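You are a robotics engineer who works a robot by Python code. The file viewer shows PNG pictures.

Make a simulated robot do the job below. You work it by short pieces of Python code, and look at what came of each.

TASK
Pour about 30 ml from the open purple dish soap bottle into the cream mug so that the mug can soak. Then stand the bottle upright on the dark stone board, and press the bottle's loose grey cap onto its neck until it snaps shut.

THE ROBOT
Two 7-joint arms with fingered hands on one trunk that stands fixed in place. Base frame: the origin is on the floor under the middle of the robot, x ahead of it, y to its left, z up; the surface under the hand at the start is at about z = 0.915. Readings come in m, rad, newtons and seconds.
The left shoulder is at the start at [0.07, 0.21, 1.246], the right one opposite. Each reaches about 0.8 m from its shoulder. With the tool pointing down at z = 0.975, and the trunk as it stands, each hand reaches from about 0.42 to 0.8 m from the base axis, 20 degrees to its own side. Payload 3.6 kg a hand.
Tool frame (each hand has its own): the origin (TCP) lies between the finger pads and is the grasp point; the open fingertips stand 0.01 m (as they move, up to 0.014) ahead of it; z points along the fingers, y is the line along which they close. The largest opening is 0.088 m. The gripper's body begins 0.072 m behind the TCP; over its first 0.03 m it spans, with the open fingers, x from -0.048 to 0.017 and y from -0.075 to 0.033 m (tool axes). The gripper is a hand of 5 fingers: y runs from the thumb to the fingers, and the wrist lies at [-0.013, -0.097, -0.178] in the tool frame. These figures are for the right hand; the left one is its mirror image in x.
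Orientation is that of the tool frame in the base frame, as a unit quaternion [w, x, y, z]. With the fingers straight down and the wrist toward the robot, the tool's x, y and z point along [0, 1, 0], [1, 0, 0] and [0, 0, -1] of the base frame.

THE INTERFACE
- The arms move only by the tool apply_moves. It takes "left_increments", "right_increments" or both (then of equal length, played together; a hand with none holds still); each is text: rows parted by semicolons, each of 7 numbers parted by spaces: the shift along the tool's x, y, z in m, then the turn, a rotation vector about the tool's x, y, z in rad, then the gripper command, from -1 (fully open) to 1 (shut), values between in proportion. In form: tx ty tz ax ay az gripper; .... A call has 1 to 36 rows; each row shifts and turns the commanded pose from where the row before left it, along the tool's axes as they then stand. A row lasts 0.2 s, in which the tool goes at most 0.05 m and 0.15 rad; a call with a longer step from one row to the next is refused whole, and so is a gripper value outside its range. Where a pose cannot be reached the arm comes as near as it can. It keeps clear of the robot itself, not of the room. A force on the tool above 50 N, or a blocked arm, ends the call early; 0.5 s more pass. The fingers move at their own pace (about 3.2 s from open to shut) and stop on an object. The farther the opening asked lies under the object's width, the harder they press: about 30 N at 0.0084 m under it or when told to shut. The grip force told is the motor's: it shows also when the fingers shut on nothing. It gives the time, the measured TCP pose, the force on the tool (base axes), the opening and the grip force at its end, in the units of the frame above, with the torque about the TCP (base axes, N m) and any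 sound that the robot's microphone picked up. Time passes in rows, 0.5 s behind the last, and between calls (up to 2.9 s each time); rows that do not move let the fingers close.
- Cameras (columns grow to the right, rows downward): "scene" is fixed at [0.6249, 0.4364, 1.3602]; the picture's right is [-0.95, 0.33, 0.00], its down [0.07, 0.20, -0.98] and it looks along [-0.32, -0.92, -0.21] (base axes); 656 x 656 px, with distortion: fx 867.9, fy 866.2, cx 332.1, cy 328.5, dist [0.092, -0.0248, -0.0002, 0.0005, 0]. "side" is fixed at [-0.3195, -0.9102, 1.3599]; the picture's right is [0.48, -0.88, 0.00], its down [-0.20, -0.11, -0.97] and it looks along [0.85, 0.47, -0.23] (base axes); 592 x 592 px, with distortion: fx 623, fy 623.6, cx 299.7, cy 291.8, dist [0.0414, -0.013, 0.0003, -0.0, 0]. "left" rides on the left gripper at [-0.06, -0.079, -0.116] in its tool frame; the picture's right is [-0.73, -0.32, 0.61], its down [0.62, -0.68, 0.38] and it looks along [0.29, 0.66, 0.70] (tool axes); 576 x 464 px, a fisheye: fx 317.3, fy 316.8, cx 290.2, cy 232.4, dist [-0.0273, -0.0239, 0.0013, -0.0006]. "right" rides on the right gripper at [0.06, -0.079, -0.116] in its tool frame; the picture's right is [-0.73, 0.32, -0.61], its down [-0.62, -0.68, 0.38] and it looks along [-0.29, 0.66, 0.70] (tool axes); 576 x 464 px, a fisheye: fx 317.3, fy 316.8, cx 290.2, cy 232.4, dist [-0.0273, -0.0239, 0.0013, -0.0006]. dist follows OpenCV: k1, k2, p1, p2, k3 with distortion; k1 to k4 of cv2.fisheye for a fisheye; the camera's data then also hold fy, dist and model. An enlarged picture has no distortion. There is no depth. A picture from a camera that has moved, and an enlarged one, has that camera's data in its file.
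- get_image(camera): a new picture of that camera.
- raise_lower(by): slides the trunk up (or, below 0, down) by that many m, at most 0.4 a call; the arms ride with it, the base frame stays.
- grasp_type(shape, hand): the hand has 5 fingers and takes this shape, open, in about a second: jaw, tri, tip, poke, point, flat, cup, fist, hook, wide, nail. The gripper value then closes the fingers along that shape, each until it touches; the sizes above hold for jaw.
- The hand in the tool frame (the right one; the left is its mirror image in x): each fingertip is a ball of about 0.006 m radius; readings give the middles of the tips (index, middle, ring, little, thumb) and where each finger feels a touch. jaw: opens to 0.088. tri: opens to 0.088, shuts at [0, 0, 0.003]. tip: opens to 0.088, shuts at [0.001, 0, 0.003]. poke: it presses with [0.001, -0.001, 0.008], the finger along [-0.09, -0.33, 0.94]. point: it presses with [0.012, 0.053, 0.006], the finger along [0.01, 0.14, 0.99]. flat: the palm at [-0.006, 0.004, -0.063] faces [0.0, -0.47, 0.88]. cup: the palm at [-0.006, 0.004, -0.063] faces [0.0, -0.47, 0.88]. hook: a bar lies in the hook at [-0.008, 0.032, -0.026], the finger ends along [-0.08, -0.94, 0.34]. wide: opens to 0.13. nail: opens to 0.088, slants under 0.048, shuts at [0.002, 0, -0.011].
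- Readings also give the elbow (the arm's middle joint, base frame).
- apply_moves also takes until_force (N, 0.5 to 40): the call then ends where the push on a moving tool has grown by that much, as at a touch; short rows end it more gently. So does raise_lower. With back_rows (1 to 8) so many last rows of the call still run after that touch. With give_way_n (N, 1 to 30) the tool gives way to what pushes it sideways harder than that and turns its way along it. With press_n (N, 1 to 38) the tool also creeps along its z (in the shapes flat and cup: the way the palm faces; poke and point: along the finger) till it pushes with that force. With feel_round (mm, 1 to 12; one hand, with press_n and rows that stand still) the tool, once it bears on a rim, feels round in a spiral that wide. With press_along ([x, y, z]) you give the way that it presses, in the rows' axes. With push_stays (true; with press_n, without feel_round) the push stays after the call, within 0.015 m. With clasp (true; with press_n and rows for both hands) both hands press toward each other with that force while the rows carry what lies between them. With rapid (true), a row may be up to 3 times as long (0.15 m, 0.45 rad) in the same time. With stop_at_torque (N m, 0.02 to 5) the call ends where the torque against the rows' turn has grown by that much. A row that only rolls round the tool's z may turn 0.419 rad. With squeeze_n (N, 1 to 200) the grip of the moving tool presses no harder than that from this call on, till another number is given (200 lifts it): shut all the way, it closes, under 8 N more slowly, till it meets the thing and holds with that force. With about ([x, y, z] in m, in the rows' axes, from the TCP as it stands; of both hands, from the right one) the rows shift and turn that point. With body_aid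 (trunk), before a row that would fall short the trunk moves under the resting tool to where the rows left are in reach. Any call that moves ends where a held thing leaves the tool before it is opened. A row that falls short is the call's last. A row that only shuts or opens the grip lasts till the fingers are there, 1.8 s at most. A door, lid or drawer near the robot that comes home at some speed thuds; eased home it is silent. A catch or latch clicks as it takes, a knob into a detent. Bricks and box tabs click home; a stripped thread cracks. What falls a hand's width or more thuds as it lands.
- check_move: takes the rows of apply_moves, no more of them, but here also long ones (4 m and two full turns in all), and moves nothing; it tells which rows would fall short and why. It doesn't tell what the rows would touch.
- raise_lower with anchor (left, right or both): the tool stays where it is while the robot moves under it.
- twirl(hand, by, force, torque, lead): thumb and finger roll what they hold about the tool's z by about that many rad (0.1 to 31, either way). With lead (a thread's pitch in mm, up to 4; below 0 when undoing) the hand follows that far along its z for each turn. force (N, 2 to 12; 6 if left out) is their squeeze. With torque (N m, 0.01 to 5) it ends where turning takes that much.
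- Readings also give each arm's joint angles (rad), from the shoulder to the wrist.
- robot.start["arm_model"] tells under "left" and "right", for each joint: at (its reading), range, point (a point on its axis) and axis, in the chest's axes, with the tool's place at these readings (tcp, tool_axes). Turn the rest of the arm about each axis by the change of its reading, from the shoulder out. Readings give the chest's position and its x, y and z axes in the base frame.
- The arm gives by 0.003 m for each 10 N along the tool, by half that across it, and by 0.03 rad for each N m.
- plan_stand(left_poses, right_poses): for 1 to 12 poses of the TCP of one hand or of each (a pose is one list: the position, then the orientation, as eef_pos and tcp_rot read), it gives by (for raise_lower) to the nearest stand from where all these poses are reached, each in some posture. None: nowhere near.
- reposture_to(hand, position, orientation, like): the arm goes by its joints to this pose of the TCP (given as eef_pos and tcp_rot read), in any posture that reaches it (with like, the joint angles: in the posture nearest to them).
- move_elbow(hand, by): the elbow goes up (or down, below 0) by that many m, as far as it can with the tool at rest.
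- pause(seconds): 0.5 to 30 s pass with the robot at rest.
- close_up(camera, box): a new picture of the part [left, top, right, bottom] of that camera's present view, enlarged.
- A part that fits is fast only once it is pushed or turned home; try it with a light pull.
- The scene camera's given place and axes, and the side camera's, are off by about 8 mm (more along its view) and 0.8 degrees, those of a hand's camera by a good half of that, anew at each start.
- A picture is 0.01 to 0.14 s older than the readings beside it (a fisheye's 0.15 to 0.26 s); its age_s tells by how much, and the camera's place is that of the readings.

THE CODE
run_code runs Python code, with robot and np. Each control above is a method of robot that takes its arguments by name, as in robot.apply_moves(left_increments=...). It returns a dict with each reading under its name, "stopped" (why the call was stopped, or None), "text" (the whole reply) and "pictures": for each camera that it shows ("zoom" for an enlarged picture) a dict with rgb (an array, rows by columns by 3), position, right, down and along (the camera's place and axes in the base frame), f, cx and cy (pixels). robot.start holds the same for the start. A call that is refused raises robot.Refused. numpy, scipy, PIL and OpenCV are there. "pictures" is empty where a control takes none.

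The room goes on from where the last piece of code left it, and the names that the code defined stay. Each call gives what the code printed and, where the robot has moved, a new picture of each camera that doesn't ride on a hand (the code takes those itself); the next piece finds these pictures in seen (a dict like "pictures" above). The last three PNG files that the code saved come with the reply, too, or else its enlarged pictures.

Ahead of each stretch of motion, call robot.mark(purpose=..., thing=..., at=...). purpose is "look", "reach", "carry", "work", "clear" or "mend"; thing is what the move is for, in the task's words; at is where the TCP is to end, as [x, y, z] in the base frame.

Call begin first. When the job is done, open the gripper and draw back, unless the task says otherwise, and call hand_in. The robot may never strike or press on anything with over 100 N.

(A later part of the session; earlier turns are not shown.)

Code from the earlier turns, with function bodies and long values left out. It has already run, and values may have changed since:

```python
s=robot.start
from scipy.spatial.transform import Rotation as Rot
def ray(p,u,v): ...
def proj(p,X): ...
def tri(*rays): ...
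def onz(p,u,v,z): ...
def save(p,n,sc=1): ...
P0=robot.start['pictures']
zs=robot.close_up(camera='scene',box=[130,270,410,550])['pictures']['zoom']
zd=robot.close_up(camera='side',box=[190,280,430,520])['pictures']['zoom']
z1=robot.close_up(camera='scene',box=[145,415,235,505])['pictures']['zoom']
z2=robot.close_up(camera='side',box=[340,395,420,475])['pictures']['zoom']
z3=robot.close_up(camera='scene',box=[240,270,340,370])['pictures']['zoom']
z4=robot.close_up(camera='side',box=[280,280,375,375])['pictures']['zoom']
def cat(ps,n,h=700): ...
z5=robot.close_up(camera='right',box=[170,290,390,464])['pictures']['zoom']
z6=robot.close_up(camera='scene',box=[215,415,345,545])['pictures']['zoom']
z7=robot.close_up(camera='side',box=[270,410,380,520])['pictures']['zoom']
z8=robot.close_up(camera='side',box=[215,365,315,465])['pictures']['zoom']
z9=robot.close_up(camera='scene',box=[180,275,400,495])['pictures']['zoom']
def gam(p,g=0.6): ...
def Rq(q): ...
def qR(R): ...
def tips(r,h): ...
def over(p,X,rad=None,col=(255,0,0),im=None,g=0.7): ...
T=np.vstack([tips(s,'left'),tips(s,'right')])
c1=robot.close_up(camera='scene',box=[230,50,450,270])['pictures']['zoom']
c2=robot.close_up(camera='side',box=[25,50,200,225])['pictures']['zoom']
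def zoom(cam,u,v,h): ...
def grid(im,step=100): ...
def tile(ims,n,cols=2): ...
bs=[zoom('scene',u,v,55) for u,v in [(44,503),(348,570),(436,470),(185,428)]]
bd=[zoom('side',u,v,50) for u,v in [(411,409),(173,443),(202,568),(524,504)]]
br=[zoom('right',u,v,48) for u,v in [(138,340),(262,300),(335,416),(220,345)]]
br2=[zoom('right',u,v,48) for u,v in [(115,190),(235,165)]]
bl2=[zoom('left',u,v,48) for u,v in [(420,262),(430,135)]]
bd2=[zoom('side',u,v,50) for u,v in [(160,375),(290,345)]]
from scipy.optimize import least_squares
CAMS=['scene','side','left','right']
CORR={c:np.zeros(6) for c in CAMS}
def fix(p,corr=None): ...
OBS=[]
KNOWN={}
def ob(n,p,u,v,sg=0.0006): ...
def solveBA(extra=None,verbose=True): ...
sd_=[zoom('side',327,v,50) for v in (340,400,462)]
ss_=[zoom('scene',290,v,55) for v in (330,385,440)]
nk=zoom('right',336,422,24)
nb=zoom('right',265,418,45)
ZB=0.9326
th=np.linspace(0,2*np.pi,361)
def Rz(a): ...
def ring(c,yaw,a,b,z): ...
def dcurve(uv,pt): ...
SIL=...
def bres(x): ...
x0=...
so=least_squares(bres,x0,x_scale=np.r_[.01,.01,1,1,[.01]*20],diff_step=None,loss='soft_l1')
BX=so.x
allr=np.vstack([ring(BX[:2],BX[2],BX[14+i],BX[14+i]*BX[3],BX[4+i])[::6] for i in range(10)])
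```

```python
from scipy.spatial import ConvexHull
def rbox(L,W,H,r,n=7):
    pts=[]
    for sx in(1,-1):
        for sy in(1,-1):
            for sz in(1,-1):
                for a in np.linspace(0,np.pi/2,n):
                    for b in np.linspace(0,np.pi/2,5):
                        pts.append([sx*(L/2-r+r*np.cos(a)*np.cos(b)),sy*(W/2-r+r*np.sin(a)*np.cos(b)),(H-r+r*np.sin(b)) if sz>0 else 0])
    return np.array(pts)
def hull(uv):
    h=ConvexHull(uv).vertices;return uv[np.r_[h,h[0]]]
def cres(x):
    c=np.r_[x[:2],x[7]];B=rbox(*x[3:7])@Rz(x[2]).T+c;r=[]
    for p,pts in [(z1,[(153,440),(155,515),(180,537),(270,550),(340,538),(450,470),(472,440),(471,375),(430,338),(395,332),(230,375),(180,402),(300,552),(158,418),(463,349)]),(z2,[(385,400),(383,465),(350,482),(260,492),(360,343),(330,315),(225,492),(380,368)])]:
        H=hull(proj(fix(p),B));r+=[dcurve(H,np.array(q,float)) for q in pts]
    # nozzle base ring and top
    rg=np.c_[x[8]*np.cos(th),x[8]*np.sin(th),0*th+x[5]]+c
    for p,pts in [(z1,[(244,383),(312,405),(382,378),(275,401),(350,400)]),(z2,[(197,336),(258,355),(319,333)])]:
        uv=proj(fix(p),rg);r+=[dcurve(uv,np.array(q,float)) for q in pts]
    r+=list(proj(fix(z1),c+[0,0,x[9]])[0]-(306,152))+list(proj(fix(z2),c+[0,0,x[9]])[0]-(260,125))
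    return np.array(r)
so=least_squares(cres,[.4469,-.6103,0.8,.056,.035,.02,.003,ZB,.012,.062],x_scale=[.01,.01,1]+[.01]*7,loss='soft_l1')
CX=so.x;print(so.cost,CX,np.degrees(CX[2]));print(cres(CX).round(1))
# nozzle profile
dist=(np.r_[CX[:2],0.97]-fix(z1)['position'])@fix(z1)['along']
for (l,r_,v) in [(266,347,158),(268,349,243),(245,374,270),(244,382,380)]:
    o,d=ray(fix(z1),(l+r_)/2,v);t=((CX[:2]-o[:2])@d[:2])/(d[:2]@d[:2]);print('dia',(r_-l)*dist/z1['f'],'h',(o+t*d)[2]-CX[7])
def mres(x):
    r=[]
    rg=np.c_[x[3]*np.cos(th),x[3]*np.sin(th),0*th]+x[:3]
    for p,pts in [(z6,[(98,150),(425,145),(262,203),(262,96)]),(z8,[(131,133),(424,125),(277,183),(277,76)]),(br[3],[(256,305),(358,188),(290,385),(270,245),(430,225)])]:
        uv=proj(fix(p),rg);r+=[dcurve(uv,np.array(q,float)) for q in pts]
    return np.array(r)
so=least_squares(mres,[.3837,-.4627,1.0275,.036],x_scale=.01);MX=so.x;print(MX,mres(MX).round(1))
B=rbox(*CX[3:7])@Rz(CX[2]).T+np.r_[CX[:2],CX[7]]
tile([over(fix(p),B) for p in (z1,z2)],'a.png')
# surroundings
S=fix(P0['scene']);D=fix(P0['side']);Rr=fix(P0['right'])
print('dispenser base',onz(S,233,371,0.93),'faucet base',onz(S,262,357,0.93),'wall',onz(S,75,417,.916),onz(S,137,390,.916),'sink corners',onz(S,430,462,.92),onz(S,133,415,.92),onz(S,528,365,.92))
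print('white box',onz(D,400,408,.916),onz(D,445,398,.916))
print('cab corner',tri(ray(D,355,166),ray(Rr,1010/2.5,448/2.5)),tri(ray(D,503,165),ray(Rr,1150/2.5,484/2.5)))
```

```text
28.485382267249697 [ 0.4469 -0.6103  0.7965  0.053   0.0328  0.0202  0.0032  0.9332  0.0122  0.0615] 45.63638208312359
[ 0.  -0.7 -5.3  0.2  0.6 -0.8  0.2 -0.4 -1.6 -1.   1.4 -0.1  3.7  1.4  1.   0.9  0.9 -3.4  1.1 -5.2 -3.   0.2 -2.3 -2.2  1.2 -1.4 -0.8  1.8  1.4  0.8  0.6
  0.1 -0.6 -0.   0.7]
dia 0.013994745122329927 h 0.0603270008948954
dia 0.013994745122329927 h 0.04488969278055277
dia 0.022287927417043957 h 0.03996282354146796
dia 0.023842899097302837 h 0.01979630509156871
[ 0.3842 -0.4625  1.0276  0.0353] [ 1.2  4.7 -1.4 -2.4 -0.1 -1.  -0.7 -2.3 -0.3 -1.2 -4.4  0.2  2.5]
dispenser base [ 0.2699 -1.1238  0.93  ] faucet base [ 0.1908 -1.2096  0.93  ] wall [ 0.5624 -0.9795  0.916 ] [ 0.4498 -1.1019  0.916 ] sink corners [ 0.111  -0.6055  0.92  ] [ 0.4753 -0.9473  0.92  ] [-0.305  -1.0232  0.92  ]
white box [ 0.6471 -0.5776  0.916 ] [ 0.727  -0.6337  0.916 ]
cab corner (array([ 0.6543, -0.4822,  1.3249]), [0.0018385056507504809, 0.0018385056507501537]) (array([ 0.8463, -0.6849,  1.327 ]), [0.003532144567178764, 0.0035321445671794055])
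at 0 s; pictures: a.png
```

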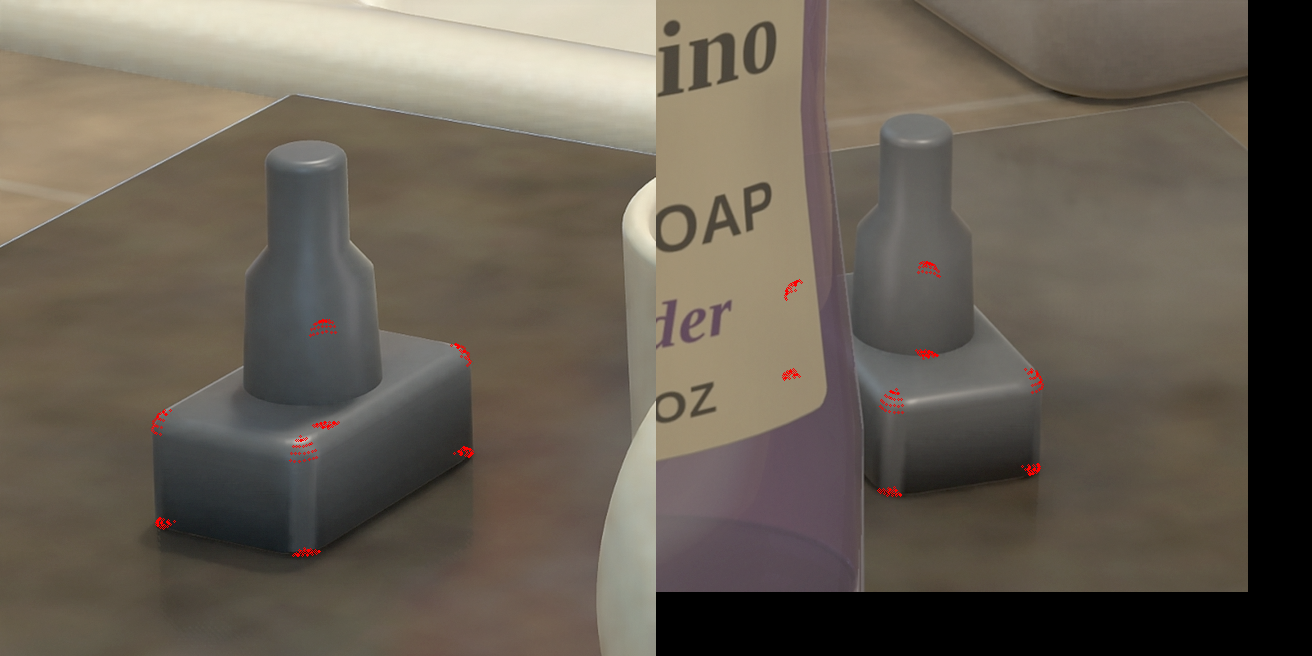

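```python
AM=robot.start['arm_model']['right']
q0=np.array(AM['at']);PTS=np.array(AM['point']);AX=np.array(AM['axis']);AX/=np.linalg.norm(AX,axis=1)[:,None];LIM=np.array(AM['range'])
CH=np.array(s['chest position']);CA=np.array(s['chest axes']).T
def fk(q,dz=0):
    R=np.eye(3);t=np.zeros(3);js=[]
    for i in range(7):
        js.append(R@PTS[i]+t)
        Ri=Rot.from_rotvec(AX[i]*(q[i]-q0[i])).as_matrix()
        t=R@(PTS[i]-Ri@PTS[i])+t;R=R@Ri
    o=CH+[0,0,dz]
    return CA@(R@np.array(AM['tcp'])+t)+o,CA@R@np.array(AM['tool_axes']).T,np.array(js)@CA.T+o
print(fk(q0)[0],fk(q0)[2])
U=np.array([1,1,0])/2**.5;N=np.array([1,-1,0])/2**.5;UP=np.array([0,0,1.])
def Rside(yaw,tilt=0):
    d=np.array([np.cos(yaw),np.sin(yaw),0]);x=d*np.sin(tilt)+UP*np.cos(tilt);z=d*np.cos(tilt)-UP*np.sin(tilt)
    return np.c_[x,np.cross(z,x),z]
# inner volume model
K=BX[3]
PZ=np.array([0.0033,0.0085,0.0465,0.1087,0.158,0.2043,0.2303,0.249]);PA=np.array([0.0505,0.0539,0.0535,0.0452,0.046,0.034,0.0223,0.0223])
rng=np.random.default_rng(0)
g=np.mgrid[-.054:.054:.0012,-.03:.03:.0012,0.0033:0.249:.0012].reshape(3,-1).T+rng.uniform(0,.0012,3)
g=g+rng.uniform(-.0006,.0006,g.shape)
aa=np.interp(g[:,2],PZ,PA);G=g[((g[:,0]/aa)**2+(g[:,1]/aa/K)**2<1)&(g[:,2]>PZ[0])&(g[:,2]<PZ[-1])];dV=.12**3
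print('total',len(G)*dV,'now',(G[:,2]<0.0195).sum()*dV)
for t in range(90,116,1):
    a=np.radians(t)
    h=-G[:,0]*np.sin(a)+G[:,2]*np.cos(a);hl=-.0223*np.sin(a)+.249*np.cos(a);hn=-.0223*np.sin(a)+.2303*np.cos(a)
    h2=-G[:,1]*np.sin(a)+G[:,2]*np.cos(a);hl2=-.0223*K*np.sin(a)+.249*np.cos(a);hn2=-.0223*K*np.sin(a)+.2303*np.cos(a)
    print(t,'long: lip %.0f crest %.0f | short: lip %.0f crest %.0f'%((h<hl).sum()*dV,(h<max(hl,hn)).sum()*dV,(h2<hl2).sum()*dV,(h2<max(hl2,hn2)).sum()*dV))
def iks(p,R,dz=0,n=60):
    out=[]
    for k in range(n):
        qi=rng.uniform(LIM[:,0],LIM[:,1])
        def f(q):
            a,b,_=fk(q,dz);return np.r_[(a-p)*5,Rot.from_matrix(b@R.T).as_rotvec()]
        so=least_squares(f,qi,bounds=(LIM[:,0],LIM[:,1]),max_nfev=40)
        if so.cost<1e-6: out.append(np.r_[so.x,fk(so.x,dz)[2][3]])
    return np.array(sorted(out,key=lambda r:r[-1]))
BC=np.r_[BX[:2],ZB+0.001]
pg=BC+N*0.008+UP*0.135;Rg=Rside(-np.pi/4)
print(iks(pg,Rg,n=40).round(2))
```

```text
[ 0.3105 -0.3262  1.3821] [[ 0.0704 -0.1418  1.2451]
 [ 0.0704 -0.2097  1.2451]
 [ 0.0372 -0.2819  1.2916]
 [-0.0195 -0.447   1.4199]
 [ 0.0546 -0.4255  1.4796]
 [ 0.2135 -0.339   1.5599]
 [ 0.2467 -0.3389  1.516 ]]
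total 838.9975679999999 now 79.96492799999999
90 long: lip 171 crest 171 | short: lip 171 crest 171
91 long: lip 146 crest 150 | short: lip 127 crest 133
92 long: lip 123 crest 129 | short: lip 88 crest 97
93 long: lip 101 crest 109 | short: lip 53 crest 66
94 long: lip 80 crest 90 | short: lip 25 crest 39
95 long: lip 60 crest 73 | short: lip 10 crest 21
96 long: lip 43 crest 56 | short: lip 5 crest 13
97 long: lip 28 crest 42 | short: lip 2 crest 8
98 long: lip 17 crest 30 | short: lip 0 crest 5
99 long: lip 10 crest 21 | short: lip 0 crest 3
100 long: lip 7 crest 15 | short: lip 0 crest 2
101 long: lip 4 crest 12 | short: lip 0 crest 1
102 long: lip 2 crest 9 | short: lip 0 crest 1
103 long: lip 1 crest 7 | short: lip 0 crest 1
104 long: lip 0 crest 6 | short: lip 0 crest 1
105 long: lip 0 crest 4 | short: lip 0 crest 1
106 long: lip 0 crest 3 | short: lip 0 crest 1
107 long: lip 0 crest 2 | short: lip 0 crest 1
108 long: lip 0 crest 2 | short: lip 0 crest 1
109 long: lip 0 crest 1 | short: lip 0 crest 1
110 long: lip 0 crest 1 | short: lip 0 crest 1
111 long: lip 0 crest 1 | short: lip 0 crest 2
112 long: lip 0 crest 1 | short: lip 0 crest 2
113 long: lip 0 crest 1 | short: lip 0 crest 2
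114 long: lip 0 crest 1 | short: lip 0 crest 2
115 long: lip 0 crest 1 | short: lip 0 crest 2
[[-0.2   0.16  0.64  2.14 -0.97 -1.03  2.57  0.03 -0.27  0.95]
 [ 0.19 -0.22  0.99  2.14  2.21  0.56 -1.03  0.14 -0.17  0.95]
 [ 0.3  -0.29  1.09  2.14  2.31  0.45 -1.21  0.17 -0.15  0.96]
 [-0.31  0.31  0.55  2.14  2.21  1.19 -0.44  0.01 -0.32  0.96]
 [ 0.4  -0.33  1.18  2.14 -0.72 -0.38  1.74  0.2  -0.14  0.97]
 [ 0.43 -0.34  1.21  2.14  2.47  0.36 -1.46  0.2  -0.13  0.98]
 [-0.39  0.45  0.49  2.14  2.26  1.31 -0.34 -0.01 -0.35  0.99]
 [-0.43  0.52  0.46  2.14  2.28  1.38 -0.28 -0.02 -0.37  1.  ]
 [ 0.91 -0.4   1.66  2.14 -2.57  0.32 -3.    0.3  -0.12  1.06]
 [ 0.97 -0.39  1.72  2.14  0.68 -0.36 -0.01  0.31 -0.12  1.08]
 [ 1.88  0.23  2.55  2.14  0.89 -1.29 -1.1   0.36 -0.3   1.31]
 [ 1.88  0.23  2.55  2.14  0.9  -1.29 -1.1   0.36 -0.3   1.31]]
at 0 s; pictures: none, as the robot has not moved
```

```python
from scipy.spatial.transform import Slerp
def rows_from(p0,R0,poses,grip):
    out=[];p,R=np.array(p0),R0
    gs=grip if hasattr(grip,'__len__') else [grip]*len(poses)
    for (p1,R1),g_ in zip(poses,gs):
        out.append(np.r_[R.T@(p1-p),Rot.from_matrix(R.T@R1).as_rotvec(),g_]);p,R=np.array(p1),R1
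    return out
def txt(rows): return '; '.join(' '.join('%.6f'%v for v in r) for r in rows)
pS=np.array(s['right_eef_pos']);RS=Rq(s['right_tcp_rot'])
MUG=MX[:3].copy()
HG=0.135;DG=0.008
LIPT=np.array([0.249-HG,0,0.0223-DG])
pre=pg-N*0.075+UP*0.05
for yawd in(-45,-20,0,20,45):
    Rp=Rside(np.radians(yawd),np.radians(96));pp=MUG+UP*0.03-Rp@LIPT
    Rm=Rside(np.radians((yawd-45)/2),np.radians(48));pm=(pg+pp)/2+UP*0.06
    poses=[(pre,Rg),(pg,Rg),(pg+UP*0.03,Rg),(pm,Rm),(pp,Rp)]
    r=robot.check_move(right_increments=txt(rows_from(pS,RS,poses,-1)))
    print(yawd,pp,r['text'])
    print(iks(pp,Rp,n=14).round(2))
print(r.keys())
```

```text
-45 [ 0.3051 -0.3834  1.0837] right hand would fall short: row 1, 2, 3, 4, 5 (row 1: joint 4 at its end (1 is at the shoulder); short by 0.249 m and 1.868 rad; another posture of the arm reaches the last pose; with body_aid the robot looks for a place from which the rows are in reach)
right fingertips at the last pose, as now bent (base frame): [[0.273, -0.421, 1.082], [0.262, -0.411, 1.082], [0.253, -0.402, 1.087], [0.246, -0.392, 1.104], [0.339, -0.347, 1.084]]
[[ 2.39 -0.39  2.43  2.19  0.18  0.83 -1.47  0.28 -0.11  1.44]
 [-0.35  2.48 -0.04  2.19 -1.05  1.4  -0.28  0.18 -0.4   1.46]]
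-20 [ 0.2791 -0.4243  1.0837] right hand would fall short: row 1, 2, 3, 4, 5 (row 1: joint 4 at its end (1 is at the shoulder); short by 0.249 m and 1.868 rad; another posture of the arm reaches the last pose; with body_aid the robot looks for a place from which the rows are in reach)
right fingertips at the last pose, as now bent (base frame): [[0.266, -0.471, 1.082], [0.252, -0.467, 1.083], [0.239, -0.463, 1.087], [0.23, -0.457, 1.104], [0.295, -0.376, 1.084]]
[[ 2.39 -0.4   2.31  2.37 -2.84 -0.41  1.09  0.28 -0.11  1.44]
 [-0.09  2.35 -0.24  2.37  1.69 -1.41  2.6   0.12 -0.43  1.45]
 [-0.1   2.36 -0.24  2.37  1.69 -1.4   2.6   0.12 -0.43  1.45]
 [-0.1   2.36 -0.24  2.37  1.69 -1.4   2.6   0.12 -0.43  1.45]
 [-0.1   2.36 -0.24  2.37  1.69 -1.4   2.6   0.12 -0.43  1.45]
 [-0.13  2.46 -0.27  2.37  1.73 -1.3   2.58  0.13 -0.41  1.47]
 [-0.17  2.56 -0.3   2.37  1.78 -1.19  2.56  0.14 -0.39  1.49]]
0 [ 0.2724 -0.4625  1.0837] right hand would fall short: row 1, 2, 3, 4, 5 (row 1: joint 4 at its end (1 is at the shoulder); short by 0.249 m and 1.868 rad; another posture of the arm reaches the last pose; with body_aid the robot looks for a place from which the rows are in reach)
right fingertips at the last pose, as now bent (base frame): [[0.276, -0.511, 1.082], [0.262, -0.512, 1.083], [0.248, -0.512, 1.087], [0.237, -0.51, 1.104], [0.271, -0.412, 1.083]]
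[[ 0.24  2.23 -0.53  2.44  1.36 -1.41  2.25  0.05 -0.46  1.42]
 [ 0.21  2.27 -0.53  2.44  1.37 -1.37  2.26  0.06 -0.45  1.43]
 [-0.02  2.56 -0.52  2.44  1.46 -1.02  2.32  0.1  -0.39  1.49]
 [-0.02  2.57 -0.52  2.44 -1.68  1.02 -0.82  0.1  -0.39  1.49]
 [ 2.59 -0.12  2.35  2.44  1.98 -0.12  2.08  0.25 -0.19  1.5 ]
 [ 2.76  0.07  2.47  2.44  1.64 -0.39  2.34  0.2  -0.25  1.52]]
20 [ 0.2791 -0.5008  1.0837] right hand would fall short: row 1, 2, 3, 4, 5 (row 1: joint 4 at its end (1 is at the shoulder); short by 0.249 m and 1.868 rad; another posture of the arm reaches the last pose; with body_aid the robot looks for a place from which the rows are in reach)
right fingertips at the last pose, as now bent (base frame): [[0.299, -0.544, 1.082], [0.286, -0.55, 1.083], [0.274, -0.555, 1.087], [0.262, -0.557, 1.104], [0.261, -0.453, 1.084]]
[[ 1.32 -0.28  1.32  2.41 -1.11 -1.37 -0.88  0.37 -0.15  1.18]
 [ 0.72  2.14 -0.93  2.41 -2.03  1.36 -1.38 -0.01 -0.48  1.37]
 [ 0.57  2.21 -0.85  2.41 -2.    1.26 -1.33 -0.   -0.47  1.39]
 [ 0.34  2.35 -0.77  2.41  1.17 -1.06  1.91  0.02 -0.44  1.44]
 [ 2.39 -0.13  2.09  2.41 -0.98 -0.36 -1.59  0.29 -0.2   1.46]
 [ 0.21  2.45 -0.74  2.41  1.18 -0.93  1.98  0.05 -0.42  1.47]
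 [ 0.09  2.55 -0.74  2.41  1.18 -0.8   2.05  0.07 -0.4   1.49]]
45 [ 0.3051 -0.5417  1.0837] right hand would fall short: row 1, 2, 3, 4 (row 1: joint 4 at its end (1 is at the shoulder); short by 0.249 m and 1.868 rad; another posture of the arm reaches the last pose; with body_aid the robot looks for a place from which the rows are in reach)
right fingertips at the last pose, as now bent (base frame): [[0.342, -0.572, 1.082], [0.333, -0.583, 1.083], [0.323, -0.592, 1.087], [0.314, -0.599, 1.104], [0.269, -0.506, 1.084]]
[[ 2.02 -0.05  1.79  2.25  2.04  1.    1.44  0.35 -0.22  1.37]
 [ 0.06  2.56 -0.9   2.25  0.92 -0.37  1.79  0.07 -0.4   1.49]]
dict_keys(['stopped', 'text', 'right hand would fall short', 'right fingertips at the last pose, as now bent (base frame)', 'pictures'])
at 0 s; pictures: scene, side
```

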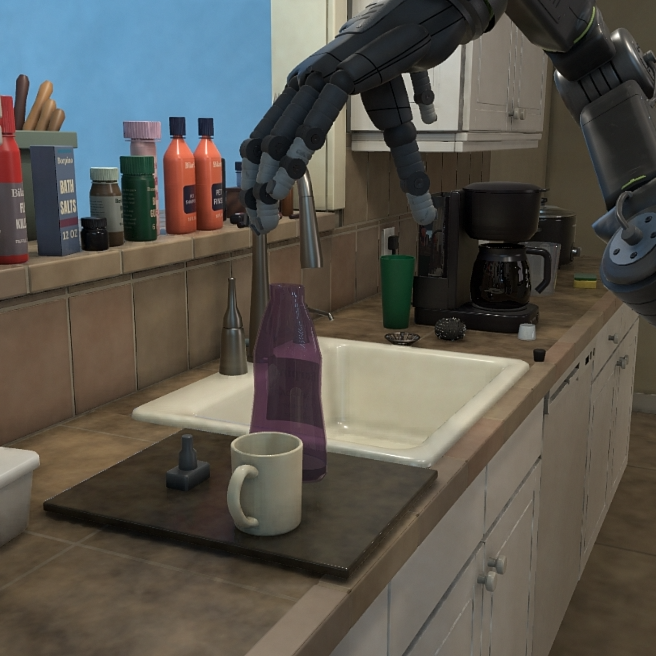

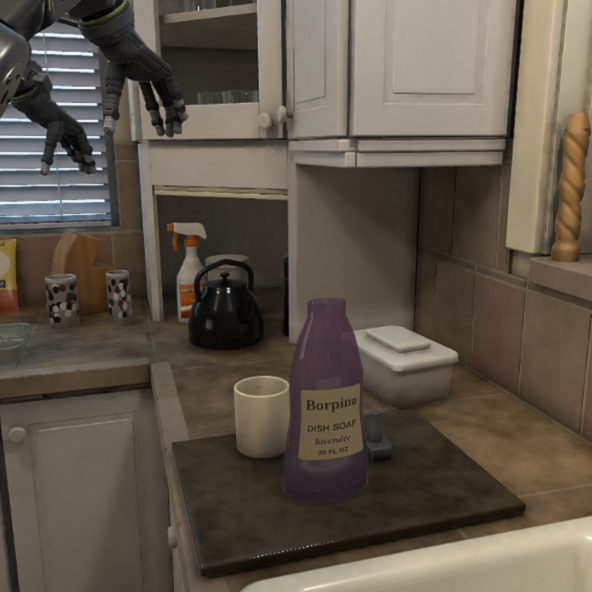

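```python
def chain(q):
    R=np.eye(3);t=np.zeros(3);js=[];ax=[]
    for i in range(7):
        js.append(R@PTS[i]+t);ax.append(R@AX[i])
        Ri=Rot.from_rotvec(AX[i]*(q[i]-q0[i])).as_matrix()
        t=R@(PTS[i]-Ri@PTS[i])+t;R=R@Ri
    return np.array(js),np.array(ax),R@np.array(AM['tcp'])+t,R@np.array(AM['tool_axes']).T
J0,A0,T0,RT0=chain(np.zeros(7));print(J0,A0,T0,RT0,sep='\n')
```

```text
[[ 0.0682 -0.1408  0.0004]
 [ 0.0682 -0.2087  0.0005]
 [ 0.0684 -0.2088 -0.0915]
 [ 0.0978 -0.2091 -0.3062]
 [ 0.0688 -0.2093 -0.3995]
 [ 0.069  -0.2096 -0.5975]
 [ 0.0691 -0.2096 -0.6525]]
[[ 0.     -1.      0.0013]
 [-1.      0.0001 -0.0014]
 [ 0.0014 -0.0013 -1.    ]
 [-0.     -1.      0.0012]
 [ 0.0014 -0.0012 -1.    ]
 [ 0.0001 -1.      0.0011]
 [ 0.0014 -0.0011 -1.    ]]
[ 0.0397 -0.1972 -0.7979]
[[ 0.      0.7995 -0.6007]
 [ 1.     -0.0007 -0.0009]
 [-0.0011 -0.6007 -0.7994]]
at 0 s; pictures: none, as the robot has not moved
```

```python
def Ry(a): return Rot.from_rotvec(np.outer(np.atleast_1d(a),[0,1,0])).as_matrix()
SH=np.array([0.0704,-0.2097,1.2451]);E0=np.array([0.029,0,-0.3067]);F0=np.array([-0.029,0,-0.2913])
RTz=np.array([[0,.8,-.6],[1,0,0],[0,-.6,-.8]]);WT=RT0.T@(J0[5]-T0)
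def wrap(a): return (a+np.pi)%(2*np.pi)-np.pi
q4g=np.linspace(0.2,3.0,1500);W4=E0+Ry(-q4g)@F0;D4=np.linalg.norm(W4,axis=1)
PHI=np.radians(np.arange(-60,231,5))
def iksw(p,R,dz=0,phi=PHI):
    S_=SH+[0,0,dz];W=p+R@WT;v=W-S_;d=np.linalg.norm(v);a=v/d
    q4=np.interp(-d,-D4,q4g) if d<D4[0] else -1
    w0=E0+Ry(-q4)[0]@F0;a0=w0/np.linalg.norm(w0);e0=E0-(E0@a0)*a0;e0/=np.linalg.norm(e0)
    B0=np.c_[a0,e0,np.cross(a0,e0)]
    dn=-UP+a[2]*a;dn/=np.linalg.norm(dn);ou=np.cross(dn,a)
    e=np.cos(phi)[:,None]*dn+np.sin(phi)[:,None]*ou
    R3=np.stack([np.tile(a,(len(phi),1)),e,np.cross(a,e)],2)@B0.T
    eu=Rot.from_matrix(R3).as_euler('YXZ');qa=-eu;qb=wrap(np.c_[qa[:,0]+np.pi,np.pi-qa[:,1],qa[:,2]+np.pi])
    R4=R3@Ry(-q4)[0];Rw=np.transpose(R4,(0,2,1))@R@RTz.T
    wa=-Rot.from_matrix(Rw).as_euler('ZYZ');wb=wrap(np.c_[wa[:,0]+np.pi,-wa[:,1],wa[:,2]+np.pi])
    Q=np.array([[np.c_[x,np.full(len(phi),q4),y] for y in(wa,wb)] for x in(qa,qb)])
    M=np.minimum(Q-LIM[:,0],LIM[:,1]-Q).min(-1)
    return Q,M,S_+R3@E0
import warnings;warnings.filterwarnings('ignore')
def show(n,p,R,dz):
    Q,M,E=iksw(p,R,dz);m=M.max(0)
    f=lambda m:''.join('.' if x<0 else str(min(9,int(x*10))) for x in m)
    print('%-12s'%n,f(m[0]),f(m[1]),'q4 %.2f'%Q[0,0,0,3])
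Q,M,E=iksw(pS,RS);i=np.linalg.norm(E-s['right_elbow'],axis=1).argmin();print(WT,np.degrees(PHI[i]),Q[:,:,i])
hdr=' '*13+''.join('|' if round(np.degrees(x))%90==0 else ' ' for x in PHI)
FL=np.diag([-1,-1,1.])
def Rtop(yaw): return Rside(yaw,np.pi/2)
CAP=np.r_[CX[:2],ZB+0.0006]
for dz in(0,0.14):
    print('dz',dz);print(hdr+hdr[12:])
    show('start',pS+[0,0,dz],RS,dz);show('pre',pre,Rg,dz);show('grasp',pg,Rg,dz)
    for yawd in(-45,0,45,70,100):
        Rp=Rside(np.radians(yawd),np.radians(97));pp=MUG+UP*0.03-Rp@LIPT;show('pour%d'%yawd,pp,Rp,dz)
    for yawd in(-70,-45,-20):
        Rp=Rside(np.radians(yawd))@Rz(np.radians(-94));pp=MUG+UP*0.03-Rp@[.114,-.012,-.008];show('roll%d'%yawd,pp,Rp,dz)
    show('Epre',pre,Rg@FL,dz);show('Egrasp',pg,Rg@FL,dz)
    for yawd in(-90,-70,-45,-20,0):
        Rp=Rside(np.radians(yawd),np.radians(97));pp=MUG+UP*0.03-Rp@LIPT;show('Epour%d'%yawd,pp,Rp@FL,dz)
    for yawd in(-45,45,135): show('cap%d'%yawd,CAP+UP*.014,Rtop(np.radians(yawd)),dz)
    for yawd in(-45,0,45,90,135): show('neck%d'%yawd,BC+UP*.25,Rtop(np.radians(yawd)),dz)
```

```text
[-0.0126 -0.0969 -0.1779] 90.0 [[[-2.5376  0.9463 -2.9224  2.0064  2.2069 -1.4491  0.4786]
  [-2.5376  0.9463 -2.9224  2.0064 -0.9346  1.4491 -2.663 ]]

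 [[ 0.6039  2.1953  0.2192  2.0064  2.2069 -1.4491  0.4786]
  [ 0.6039  2.1953  0.2192  2.0064 -0.9346  1.4491 -2.663 ]]]
dz 0
                         |                 |                 |                       |                 |                 |          
start        ...............................00100....................... ...............................00100....................... q4 2.01
pre          .......0000000000000....................................000 .......0000000000000....................................000 q4 2.49
grasp        .000001112233333322110.................................0001 ...0001112233333322110.................................0001 q4 2.14
pour-45      ..........................................0................ ..........................................0...........000.. q4 2.17
pour0        ......................................00000....00000000.000 ......................................00000....000000000.00 q4 2.43
pour45       .............................001222222221100...0.1222222222 .............................001222222221100.....1222222222 q4 2.25
pour70       .........................0012334444443322111.0.011233444443 .........................001222333334332211100.011233444443 q4 2.02
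pour100      ........................01123345566555320..0111123334433211 ........................01122222233345443322111123334433211 q4 1.69
roll-70      ...........00122333332110.................................. ...........00122333332110.................................. q4 2.19
roll-45      011100001111120...012344433222100.......................... 011100001111122233444444433222100.......................... q4 2.05
roll-20      .....01123344443210....10.....00000........................ .....011233444555666766554433221100........................ q4 1.75
Epre         .............012222222222100......0001111222100............ .............012222222222100......0001111222100............ q4 2.27
Egrasp       ...........011234444443321....11223334444332100............ ...........011234455554432210111223334444332100............ q4 1.98
Epour-90     .........................011111111111111110...0000111111111 .........................011111111111111110...0000111111111 q4 2.37
Epour-70     .........................011111111111111..00...01111111100. ....................................01111100...01111111100. q4 2.33
Epour-45     ...........................012233333310....00..011232110... ...........................012233333333221100..011232110... q4 2.18
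Epour-20     ...............................001122100......01121100..... ...............................00112223322110001121100..... q4 1.97
Epour0       .....................................0000........000....... .....................................000011111111000....... q4 1.78
cap-45       ........................................................... ......................................................00123 q4 0.97
cap45        110000...........000011122233445565666555544332110000112233 110000...........000011122233445565666555544332.00000112233 q4 1.54
cap135       ...........................00001111110................0.... ...........................00001111111210.............0.... q4 0.64
neck-45      ...........................................0.00011210...... ...........................................0.00011223344444 q4 1.63
neck0        ....................................012110......0110..02333 ....................................012110......01122320... q4 1.91
neck45       ............................0012333221100........0112334444 ............................0012333221100........0112334444 q4 1.93
neck90       ..........................00122333332210........001222110.. ..........................001122233322211000....001222110.. q4 1.68
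neck135      ...................................000......000............ ...................................000000000000............ q4 1.28
dz 0.14
                         |                 |                 |                       |                 |                 |          
start        ...............................00100....................... ...............................00100....................... q4 2.01
pre          ..........0010000.......................................... ..........0011233332100.................................... q4 2.11
grasp        000.000...............000.................................. 0000000111223344443321100.................................. q4 1.73
pour-45      ........................................................000 .......................................01110............000 q4 2.09
pour0        ......................................001111110.......00111 ......................................001111110.......00..1 q4 2.33
pour45       .........................001112233333333333332210..02222233 .........................0011122333332222110........0112222 q4 2.16
pour70       ....................001122332234555555555544420..0122223333 .........................01122344555544310..013222222223333 q4 1.94
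pour100      ...................001122344432235888752..24433222111222322 ...................0011223333322333345666654433222111222322 q4 1.61
roll-70      ............0122322110..................................... .........0001122322110..................................... q4 1.66
roll-45      ..001111111210......0112222100............................. ..0011111112222333444433222100............................. q4 1.52
roll-20      .........001112210......000................................ .........001112222223322222111000.......................... q4 1.20
Epre         ............0011111000...010....00000000001110............. ............0012333444443321100.00000000001110............. q4 1.97
Egrasp       ......................0011....1211000.......00............. ..........011223445666655443322211000.......00............. q4 1.61
Epour-90     .....................0012222222122222222222210.......000111 .....................001222222212222220...012100.....000111 q4 2.27
Epour-70     ......................01122221122222222221....0000000111100 ......................0000.........001221222221100000111100 q4 2.23
Epour-45     .........................012222344444431...133211111100000. .........................012222344444444444433211111112110. q4 2.09
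Epour-20     .............................001223443210.....02111100..... .............................00122344555655443221111122100. q4 1.88
Epour0       .................................0011222100.....0110....... .................................0011222333343322111121100. q4 1.69
cap-45       ........................................................... ........................................................... q4 -1.00
cap45        44444433333333334444444555566677788897421................01 1100..............00011122233334444444421................01 q4 1.22
cap135       ........................................................... ........................................................... q4 -1.00
neck-45      ........................................01121100001110....0 ........................................0112110000111223344 q4 1.70
neck0        0.................................0012233321111112222334444 0.................................0012233321111112222334444 q4 1.99
neck45       .........................001223345444433322211.112334455555 .........................00122334544443332221.0112334455555 q4 2.01
neck90       .......................00122344555544421...1222112334432210 .......................001222222233444443332222112334432210 q4 1.75
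neck135      .............................0001122210......012211100..... .............................0001122233333333322211100..... q4 1.36
at 0 s; pictures: none, as the robot has not moved
```

```python
HG=0.135;DG=0.004
pg=BC+N*DG+UP*HG
LIPT=np.array([0.249-HG,0,0.0230-DG])
def ikb(p,R,dz,phi,br):
    Q,M,E=iksw(p,R,dz,np.radians([phi,phi]));k=M[:,br,0].argmax();return Q[k,br,0]
def slerp(Ra,Rb,t): return Ra@Rot.from_rotvec(t*Rot.from_matrix(Ra.T@Rb).as_rotvec()).as_matrix()
def chk(poses,dz=0,p0=None,R0=None):
    r=robot.check_move(right_increments=txt(rows_from(pS if p0 is None else p0,RS if R0 is None else R0,[(p-UP*dz,R) for p,R in poses],-1)))
    return r['text'].split('\n')[0]
YP=np.radians(75)
def pour(t,h=0.022,y=None):
    R=Rside(YP if y is None else y,np.radians(t));return MUG+UP*h-R@LIPT,R
BS=-0.235*U+0.70*N+UP*(ZB+.001)
for dz in(0,0.05,0.1,0.14):
    print('dz',dz)
    pre=pg-N*0.06+UP*0.06
    for n,(p,R),phi in [('pre',(pre,Rg),15),('grasp',(pg,Rg),20),('pour',pour(96),95),('set',(BS+UP*HG,Rside(0)),60),('cap',(CAP+UP*.014,Rtop(np.pi/4)),90),('neck0',(BS+UP*.25,Rtop(0)),135),('neck20',(BS+UP*.25,Rtop(0.35)),125)]:
        print('  ',n,ikb(p,R,dz,phi,0).round(2),ikb(p,R,dz,phi,1)[4:].round(2))
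    for br_ in(0,1):
        qe=ikb(pre,Rg,dz,15,br_)
        path=[fk(q0+(qe-q0)*t,dz)[:2] for t in np.linspace(0,1,9)[1:-1]]+[(pre,Rg),(pg,Rg),(pg+UP*.03,Rg)]
        a=pour(80,0.05)
        path+=[a,pour(97),a,(BS+UP*(HG+.03),Rside(0)),(BS+UP*HG,Rside(0))]
        print(br_,np.array([p for p,R in path[:8]]).round(3).tolist());print('    ',chk(path,dz))
```

```text
dz 0
   pre [-0.26  0.08  0.67  2.47 -0.86 -1.14  2.33] [ 2.28  1.14 -0.81]
   grasp [-0.24  0.18  0.62  2.15 -0.97 -1.06  2.6 ] [ 2.18  1.06 -0.54]
   pour [ 1.35  2.   -1.39  1.96  1.37 -0.92  0.3 ] [-1.77  0.92 -2.85]
   set [-0.73  0.55  0.94  1.83  0.16 -0.12  2.29] [-2.98  0.12 -0.85]
   cap [-0.24  1.38  0.06  1.54  0.86 -0.96  0.96] [-2.28  0.96 -2.18]
   neck0 [ 0.17  2.32 -0.62  1.66  1.64 -1.08  1.5 ] [-1.51  1.08 -1.64]
   neck20 [ 0.4   2.26 -0.72  1.7   1.58 -0.96  1.15] [-1.56  0.96 -1.99]
0 [[0.375, -0.353, 1.348], [0.434, -0.37, 1.318], [0.478, -0.386, 1.295], [0.501, -0.414, 1.273], [0.495, -0.454, 1.246], [0.456, -0.502, 1.209], [0.382, -0.541, 1.166], [0.281, -0.557, 1.129]]
     right hand would fall short: row 8, 9, 10, 11 (row 8: joint 3, 6 at its end (1 is at the shoulder); short by 0.108 m and 0.367 rad; another posture of the arm reaches the last pose; with body_aid the robot looks for a place from which the rows are in reach)
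1 [[0.368, -0.271, 1.368], [0.4, -0.226, 1.379], [0.416, -0.217, 1.408], [0.424, -0.256, 1.432], [0.425, -0.337, 1.426], [0.41, -0.436, 1.369], [0.365, -0.52, 1.263], [0.281, -0.557, 1.129]]
     right hand would fall short: row 11, 12, 13, 14 (row 11: joint 1, 5 at its end (1 is at the shoulder); short by 0.026 m and 1.414 rad; another posture of the arm reaches the last pose; with body_aid the robot looks for a place from which the rows are in reach)
dz 0.05
   pre [-0.33  0.    0.64  2.36 -0.99 -1.02  2.53] [ 2.15  1.02 -0.61]
   grasp [-0.27  0.14  0.59  2.03 -1.1  -0.99  2.79] [ 2.05  0.99 -0.36]
   pour [ 1.53  1.98 -1.67  1.95  1.24 -0.85  0.33] [-1.9   0.85 -2.81]
   set [-0.68  0.52  0.85  1.72 -1.45 -0.04 -2.46] [1.7  0.04 0.68]
   cap [-0.08  1.3  -0.16  1.46  0.78 -0.87  0.98] [-2.36  0.87 -2.16]
   neck0 [ 0.15  2.25 -0.67  1.71  1.52 -1.03  1.62] [-1.63  1.03 -1.52]
   neck20 [ 0.42  2.19 -0.81  1.75  1.44 -0.91  1.27] [-1.7   0.91 -1.87]
0 [[0.382, -0.356, 1.398], [0.446, -0.377, 1.366], [0.493, -0.399, 1.337], [0.515, -0.432, 1.306], [0.506, -0.475, 1.266], [0.461, -0.52, 1.218], [0.382, -0.552, 1.167], [0.281, -0.557, 1.129]]
     right hand would fall short: row 7, 8, 9, 10, 11, 15 (row 7: joint 3, 6, 7 at its end (1 is at the shoulder); short by 0.042 m and 0.175 rad; another posture of the arm reaches the last pose; with body_aid the robot looks for a place from which the rows are in reach)
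1 [[0.372, -0.277, 1.415], [0.41, -0.238, 1.42], [0.433, -0.233, 1.44], [0.448, -0.272, 1.453], [0.453, -0.35, 1.435], [0.435, -0.445, 1.369], [0.381, -0.524, 1.259], [0.281, -0.557, 1.129]]
     right hand would fall short: row 7 (row 7: the arm would meet the robot's body; short by 0.03 m and 0.105 rad; another posture of the arm reaches the last pose; with body_aid the robot looks for a place from which the rows are in reach)
dz 0.1
   pre [-0.37 -0.04  0.61  2.23 -1.13 -0.94  2.74] [ 2.01  0.94 -0.4 ]
   grasp [-0.27  0.11  0.56  1.88 -1.24 -0.94  2.98] [ 1.91  0.94 -0.16]
   pour [ 1.74  1.97 -1.96  1.92  1.11 -0.79  0.36] [-2.03  0.79 -2.79]
   set [-0.61  0.5   0.76  1.57 -2.51 -0.15 -1.44] [0.63 0.15 1.7 ]
   cap [ 0.04  1.22 -0.33  1.34  0.71 -0.78  0.99] [-2.43  0.78 -2.15]
   neck0 [ 0.11  2.16 -0.7   1.73  1.39 -0.99  1.74] [-1.75  0.99 -1.4 ]
   neck20 [ 0.44  2.1  -0.9   1.77  1.29 -0.87  1.38] [-1.85  0.87 -1.76]
0 [[0.388, -0.361, 1.451], [0.457, -0.389, 1.418], [0.506, -0.42, 1.384], [0.527, -0.459, 1.342], [0.513, -0.505, 1.29], [0.462, -0.545, 1.229], [0.379, -0.565, 1.171], [0.281, -0.557, 1.129]]
     right hand would fall short: row 6, 7, 8, 9, 10, 11 (row 6: joint 3, 7 at its end (1 is at the shoulder); short by 0.006 m and 0.035 rad; another posture of the arm reaches the last pose; with body_aid the robot looks for a place from which the rows are in reach)
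1 [[0.376, -0.284, 1.465], [0.421, -0.252, 1.466], [0.451, -0.252, 1.478], [0.472, -0.294, 1.479], [0.478, -0.37, 1.448], [0.457, -0.46, 1.372], [0.393, -0.532, 1.257], [0.281, -0.557, 1.129]]
     right hand would fall short: row 7 (row 7: the arm would meet the robot's body; short by 0.025 m and 0.087 rad; another posture of the arm reaches the last pose; with body_aid the robot looks for a place from which the rows are in reach)
dz 0.14
   pre [-0.39 -0.06  0.59  2.11 -1.26 -0.9   2.91] [ 1.88  0.9  -0.23]
   grasp [-0.26  0.1   0.54  1.74 -1.35 -0.92 -3.14] [1.79 0.92 0.01]
   pour [ 1.91  1.97 -2.19  1.87  1.02 -0.73  0.37] [-2.12  0.73 -2.77]
   set [-0.55  0.49  0.7   1.43 -2.66 -0.26 -1.34] [0.48 0.26 1.81]
   cap [ 0.13  1.14 -0.45  1.22  0.66 -0.7   1.  ] [-2.48  0.7  -2.14]
   neck0 [ 0.07  2.08 -0.71  1.73  1.29 -0.96  1.83] [-1.85  0.96 -1.31]
   neck20 [ 0.45  2.03 -0.97  1.77  1.17 -0.84  1.47] [-1.97  0.84 -1.67]
0 [[0.392, -0.367, 1.494], [0.464, -0.402, 1.462], [0.514, -0.44, 1.424], [0.534, -0.487, 1.374], [0.515, -0.534, 1.311], [0.459, -0.568, 1.241], [0.375, -0.577, 1.176], [0.281, -0.557, 1.129]]
     right hand would fall short: row 6, 7, 8, 9, 10, 11 (row 6: joint 3, 7 at its end (1 is at the shoulder); short by 0.04 m and 0.157 rad; another posture of the arm reaches the last pose; with body_aid the robot looks for a place from which the rows are in reach)
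1 [[0.38, -0.29, 1.507], [0.43, -0.265, 1.507], [0.465, -0.271, 1.512], [0.49, -0.315, 1.504], [0.497, -0.391, 1.461], [0.472, -0.476, 1.375], [0.402, -0.54, 1.255], [0.281, -0.557, 1.129]]
     right hand would fall short: row 7, 9 (row 7: the arm would meet the robot's body; short by 0.012 m and 0.035 rad; another posture of the arm reaches the last pose; with body_aid the robot looks for a place from which the rows are in reach)
at 0 s; pictures: scene, side
```

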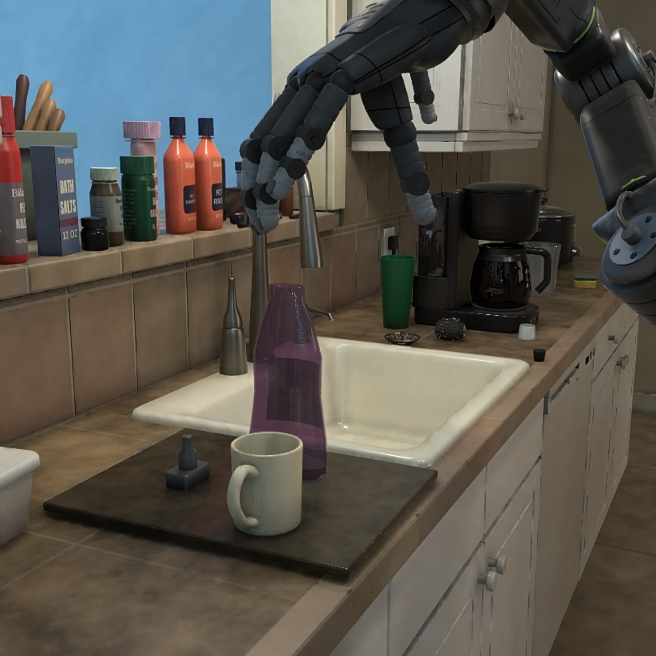

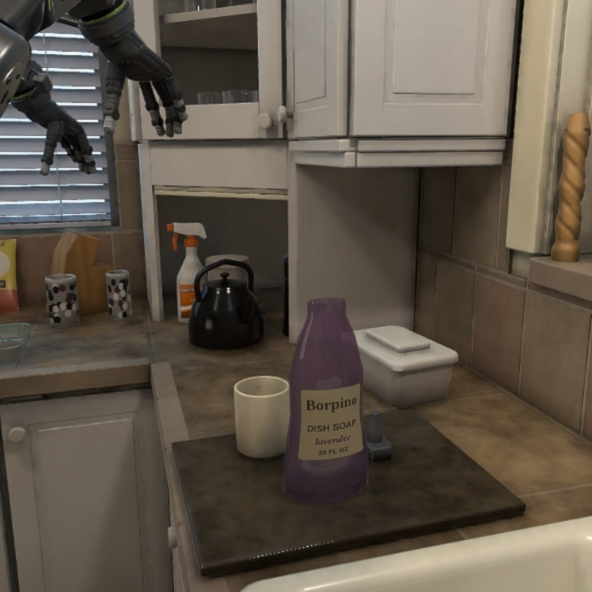

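```python
import time
def seg(a,b,r,n=5): return [np.r_[np.array(a)+(np.array(b)-a)*t,r] for t in np.linspace(0,1,n)]
HAND=np.array(sum([seg([x,.05,z],[x,.053,-.04],.008)+seg([x,.053,-.04],[x*1.1,.025,-.078],.01) for x,z in[(.005,.002),(-.009,.003),(-.023,0),(-.037,-.016)]],[])+seg([0,-.05,0],[.005,-.036,-.045],.009)+seg([.005,-.034,-.05],[.003,-.028,-.085],.015)+seg([0,.02,-.082],[0,-.04,-.115],.02)+seg([-.028,.02,-.082],[-.028,-.04,-.115],.02)+seg([-.013,-.064,-.134],[-.013,-.097,-.178],.043)+[np.r_[.063,-.087,-.124,.03]])
BZ=np.array([0,.008,.0465,.1087,.158,.2043,.2303,.249]);BAo=np.array([.0509,.0554,.0548,.0467,.0475,.0355,.0238,.0238])
BP=np.array([[np.interp(z,BZ,BAo)*np.cos(t),np.interp(z,BZ,BAo)*K*np.sin(t),z] for z in np.linspace(0,.249,40) for t in th[:-1:10]])
MP=np.array([[.04*np.cos(t),.04*np.sin(t),z] for z in np.linspace(-.095,0,10) for t in th[:-1:10]])+MUG
CP=np.vstack([rbox(*CX[3:7]),[[r*np.cos(t),r*np.sin(t),z] for r,z in[(.012,.02),(.011,.04),(.007,.045),(.007,.0615)] for t in th[:-1:30]]])
from scipy.spatial import cKDTree
def clear(p,R,cloud):
    return (cKDTree(cloud).query(HAND[:,:3]@R.T+p)[0]-HAND[:,3]).min()
B0=BP@Rz(-np.pi/4).T+BC
def bez(P,t):
    P=[np.array(x,float) for x in P]
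    while len(P)>1: P=[a+(b-a)*t for a,b in zip(P[:-1],P[1:])]
    return P[0]
print('grasp clearance',clear(pg,Rg,B0))
def reach(dz,c1,pre,tend=0.85,tw=0,n=12):
    out=[]
    for t in np.linspace(0,1,n+1)[1:]:
        a=min(1,t/tend)
        out.append((bez([pS+UP*dz,c1,pre+(pre-pg)*0.5+UP*0.03,pre],t),Rz(tw*np.sin(np.pi*a))@slerp(RS,Rg,a)))
    return out
a=pour(80,0.05)
rest=[(pg,Rg),(pg+UP*.03,Rg),a,pour(97),a,(BS+UP*(HG+.03),Rside(0)),(BS+UP*HG,Rside(0))]
t0=time.time()
for dz in(0.08,0.12):
  for pre in [pg-N*0.055+UP*0.03]:
    for c1 in([.38,-.42,1.3],[.45,-.42,1.3],[.5,-.4,1.25],[.45,-.35,1.15],[.4,-.4,1.1],[.5,-.5,1.35]):
      for tw in(0,0.4):
        pa=reach(dz,c1,pre,1.0,tw)
        print(dz,c1,tw,'clr %.3f'%min(clear(p,R,np.vstack([B0,MP])) for p,R in pa),chk(pa+rest,dz)[:170])
print(time.time()-t0)
```

```text
grasp clearance 0.004826253935496679
0.08 [0.38, -0.42, 1.3] 0 clr 0.015 right hand would fall short: row 4, 5, 6, 7, 8, 9, 10, 11, 12, 13, 14, 15 (row 4: joint 4 at its end (1 is at the shoulder); short by 0.045 m and 0.209 rad; another postu
0.08 [0.38, -0.42, 1.3] 0.4 clr 0.002 right hand would fall short: row 11, 12, 13, 14, 15, 18, 19 (row 11: joint 3, 6 at its end (1 is at the shoulder); short by 0.017 m and 0.227 rad; another posture of the 
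0.08 [0.45, -0.42, 1.3] 0 clr 0.006 right hand would fall short: row 4, 5, 6, 7, 8, 9, 10, 11, 12, 13, 14, 15 (row 4: joint 4 at its end (1 is at the shoulder); short by 0.027 m and 0.122 rad; another postu
0.08 [0.45, -0.42, 1.3] 0.4 clr -0.005 right hand would fall short: row 11, 12, 13, 14, 15, 18, 19 (row 11: joint 3, 6 at its end (1 is at the shoulder); short by 0.018 m and 0.227 rad; another posture of the 
0.08 [0.5, -0.4, 1.25] 0 clr -0.001 right hand would fall short: row 4, 5, 6, 7, 8, 9, 10, 11, 12, 13, 14, 15 (row 4: joint 4 at its end (1 is at the shoulder); short by 0.031 m and 0.14 rad; another postur
0.08 [0.5, -0.4, 1.25] 0.4 clr -0.005 right hand would fall short: row 10, 11, 12, 13, 14, 15 (row 10: joint 2, 3, 7 at its end (1 is at the shoulder); short by 0.009 m and 0.07 rad; another posture of the ar
0.08 [0.45, -0.35, 1.15] 0 clr 0.002 right hand would fall short: row 3, 4, 5, 6, 7, 8, 9, 10, 11, 12, 13, 14, 15 (row 3: joint 4 at its end (1 is at the shoulder); short by 0.05 m and 0.192 rad; another pos
0.08 [0.45, -0.35, 1.15] 0.4 clr -0.005 right hand would fall short: row 4, 5, 9, 10, 11, 12, 13, 14, 15 (row 4: joint 4 at its end (1 is at the shoulder); short by 0.047 m and 0.175 rad; another posture of the
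0.08 [0.4, -0.4, 1.1] 0 clr 0.004 right hand would fall short: row 2, 3, 4, 5, 6, 7, 8, 9, 10, 11, 12, 13, 14, 15 (row 2: joint 4 at its end (1 is at the shoulder); short by 0.008 m and 0.017 rad; another
0.08 [0.4, -0.4, 1.1] 0.4 clr -0.005 right hand would fall short: row 7, 8, 9, 10, 11, 12, 13, 14, 15 (row 7: joint 2 at its end (1 is at the shoulder); short by 0.027 m and 0.192 rad; another posture of the
0.08 [0.5, -0.5, 1.35] 0 clr -0.004 right hand would fall short: row 6, 7, 8, 10, 11, 12, 13, 14, 15 (row 6: joint 4 at its end (1 is at the shoulder); short by 0.01 m and 0.052 rad; another posture of the 
0.08 [0.5, -0.5, 1.35] 0.4 clr -0.006 right hand would fall short: row 11, 12, 13, 14, 15, 18, 19 (row 11: joint 3, 6 at its end (1 is at the shoulder); short by 0.017 m and 0.209 rad; another posture of the 
0.12 [0.38, -0.42, 1.3] 0 clr 0.015 right hand would fall short: row 3, 4, 5, 6, 7, 8, 9, 10, 11, 12, 13, 14, 15 (row 3: joint 4 at its end (1 is at the shoulder); short by 0.017 m and 0.07 rad; another pos
0.12 [0.38, -0.42, 1.3] 0.4 clr 0.002 right hand would fall short: row 7, 8, 9, 10, 11, 12, 13, 14, 15 (row 7: joint 2 at its end (1 is at the shoulder); short by 0.037 m and 0.192 rad; another posture of the
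0.12 [0.45, -0.42, 1.3] 0 clr 0.006 right hand would fall short: row 4, 5, 6, 7, 8, 9, 10, 11, 12, 13, 14, 15 (row 4: joint 4 at its end (1 is at the shoulder); short by 0.046 m and 0.209 rad; another postu
0.12 [0.45, -0.42, 1.3] 0.4 clr -0.005 right hand would fall short: row 10, 11, 12, 13, 14, 15, 18, 19 (row 10: joint 3, 6 at its end (1 is at the shoulder); short by 0.012 m and 0.122 rad; another posture of 
0.12 [0.5, -0.4, 1.25] 0 clr -0.001 right hand would fall short: row 4, 5, 6, 7, 8, 9, 10, 11, 12, 13, 14, 15 (row 4: joint 4 at its end (1 is at the shoulder); short by 0.05 m and 0.209 rad; another postur
0.12 [0.5, -0.4, 1.25] 0.4 clr -0.005 right hand would fall short: row 9, 10, 11, 12, 13, 14, 15 (row 9: joint 2, 7 at its end (1 is at the shoulder); short by 0.014 m and 0.105 rad; another posture of the ar
0.12 [0.45, -0.35, 1.15] 0 clr 0.002 right hand would fall short: row 2, 3, 4, 5, 6, 7, 8, 9, 10, 11, 12, 13, 14, 15 (row 2: joint 4 at its end (1 is at the shoulder); short by 0.008 m and 0.017 rad; another
0.12 [0.45, -0.35, 1.15] 0.4 clr -0.005 right hand would fall short: row 3, 4, 5, 8, 9, 10, 11, 12, 13, 14, 15 (row 3: joint 4 at its end (1 is at the shoulder); short by 0.027 m and 0.087 rad; another posture 
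0.12 [0.4, -0.4, 1.1] 0 clr 0.004 right hand would fall short: row 2, 3, 4, 5, 6, 7, 8, 9, 10, 11, 12, 13, 14, 15 (row 2: joint 4 at its end (1 is at the shoulder); short by 0.02 m and 0.052 rad; another 
0.12 [0.4, -0.4, 1.1] 0.4 clr -0.005 right hand would fall short: row 3, 10, 11, 12, 13, 14, 15, 18, 19 (row 3: joint 4 at its end (1 is at the shoulder); short by 0.032 m and 0.087 rad; another posture of t
0.12 [0.5, -0.5, 1.35] 0 clr -0.004 right hand would fall short: row 9, 10, 11, 12, 13, 14, 15 (row 9: joint 3, 7 at its end (1 is at the shoulder); short by 0.009 m and 0.052 rad; another posture of the ar
0.12 [0.5, -0.5, 1.35] 0.4 clr -0.006 right hand would fall short: row 10, 11, 12, 13, 14, 15, 18, 19 (row 10: joint 3, 6 at its end (1 is at the shoulder); short by 0.009 m and 0.07 rad; another posture of t
20.7368426322937
at 0 s; pictures: scene, side
```

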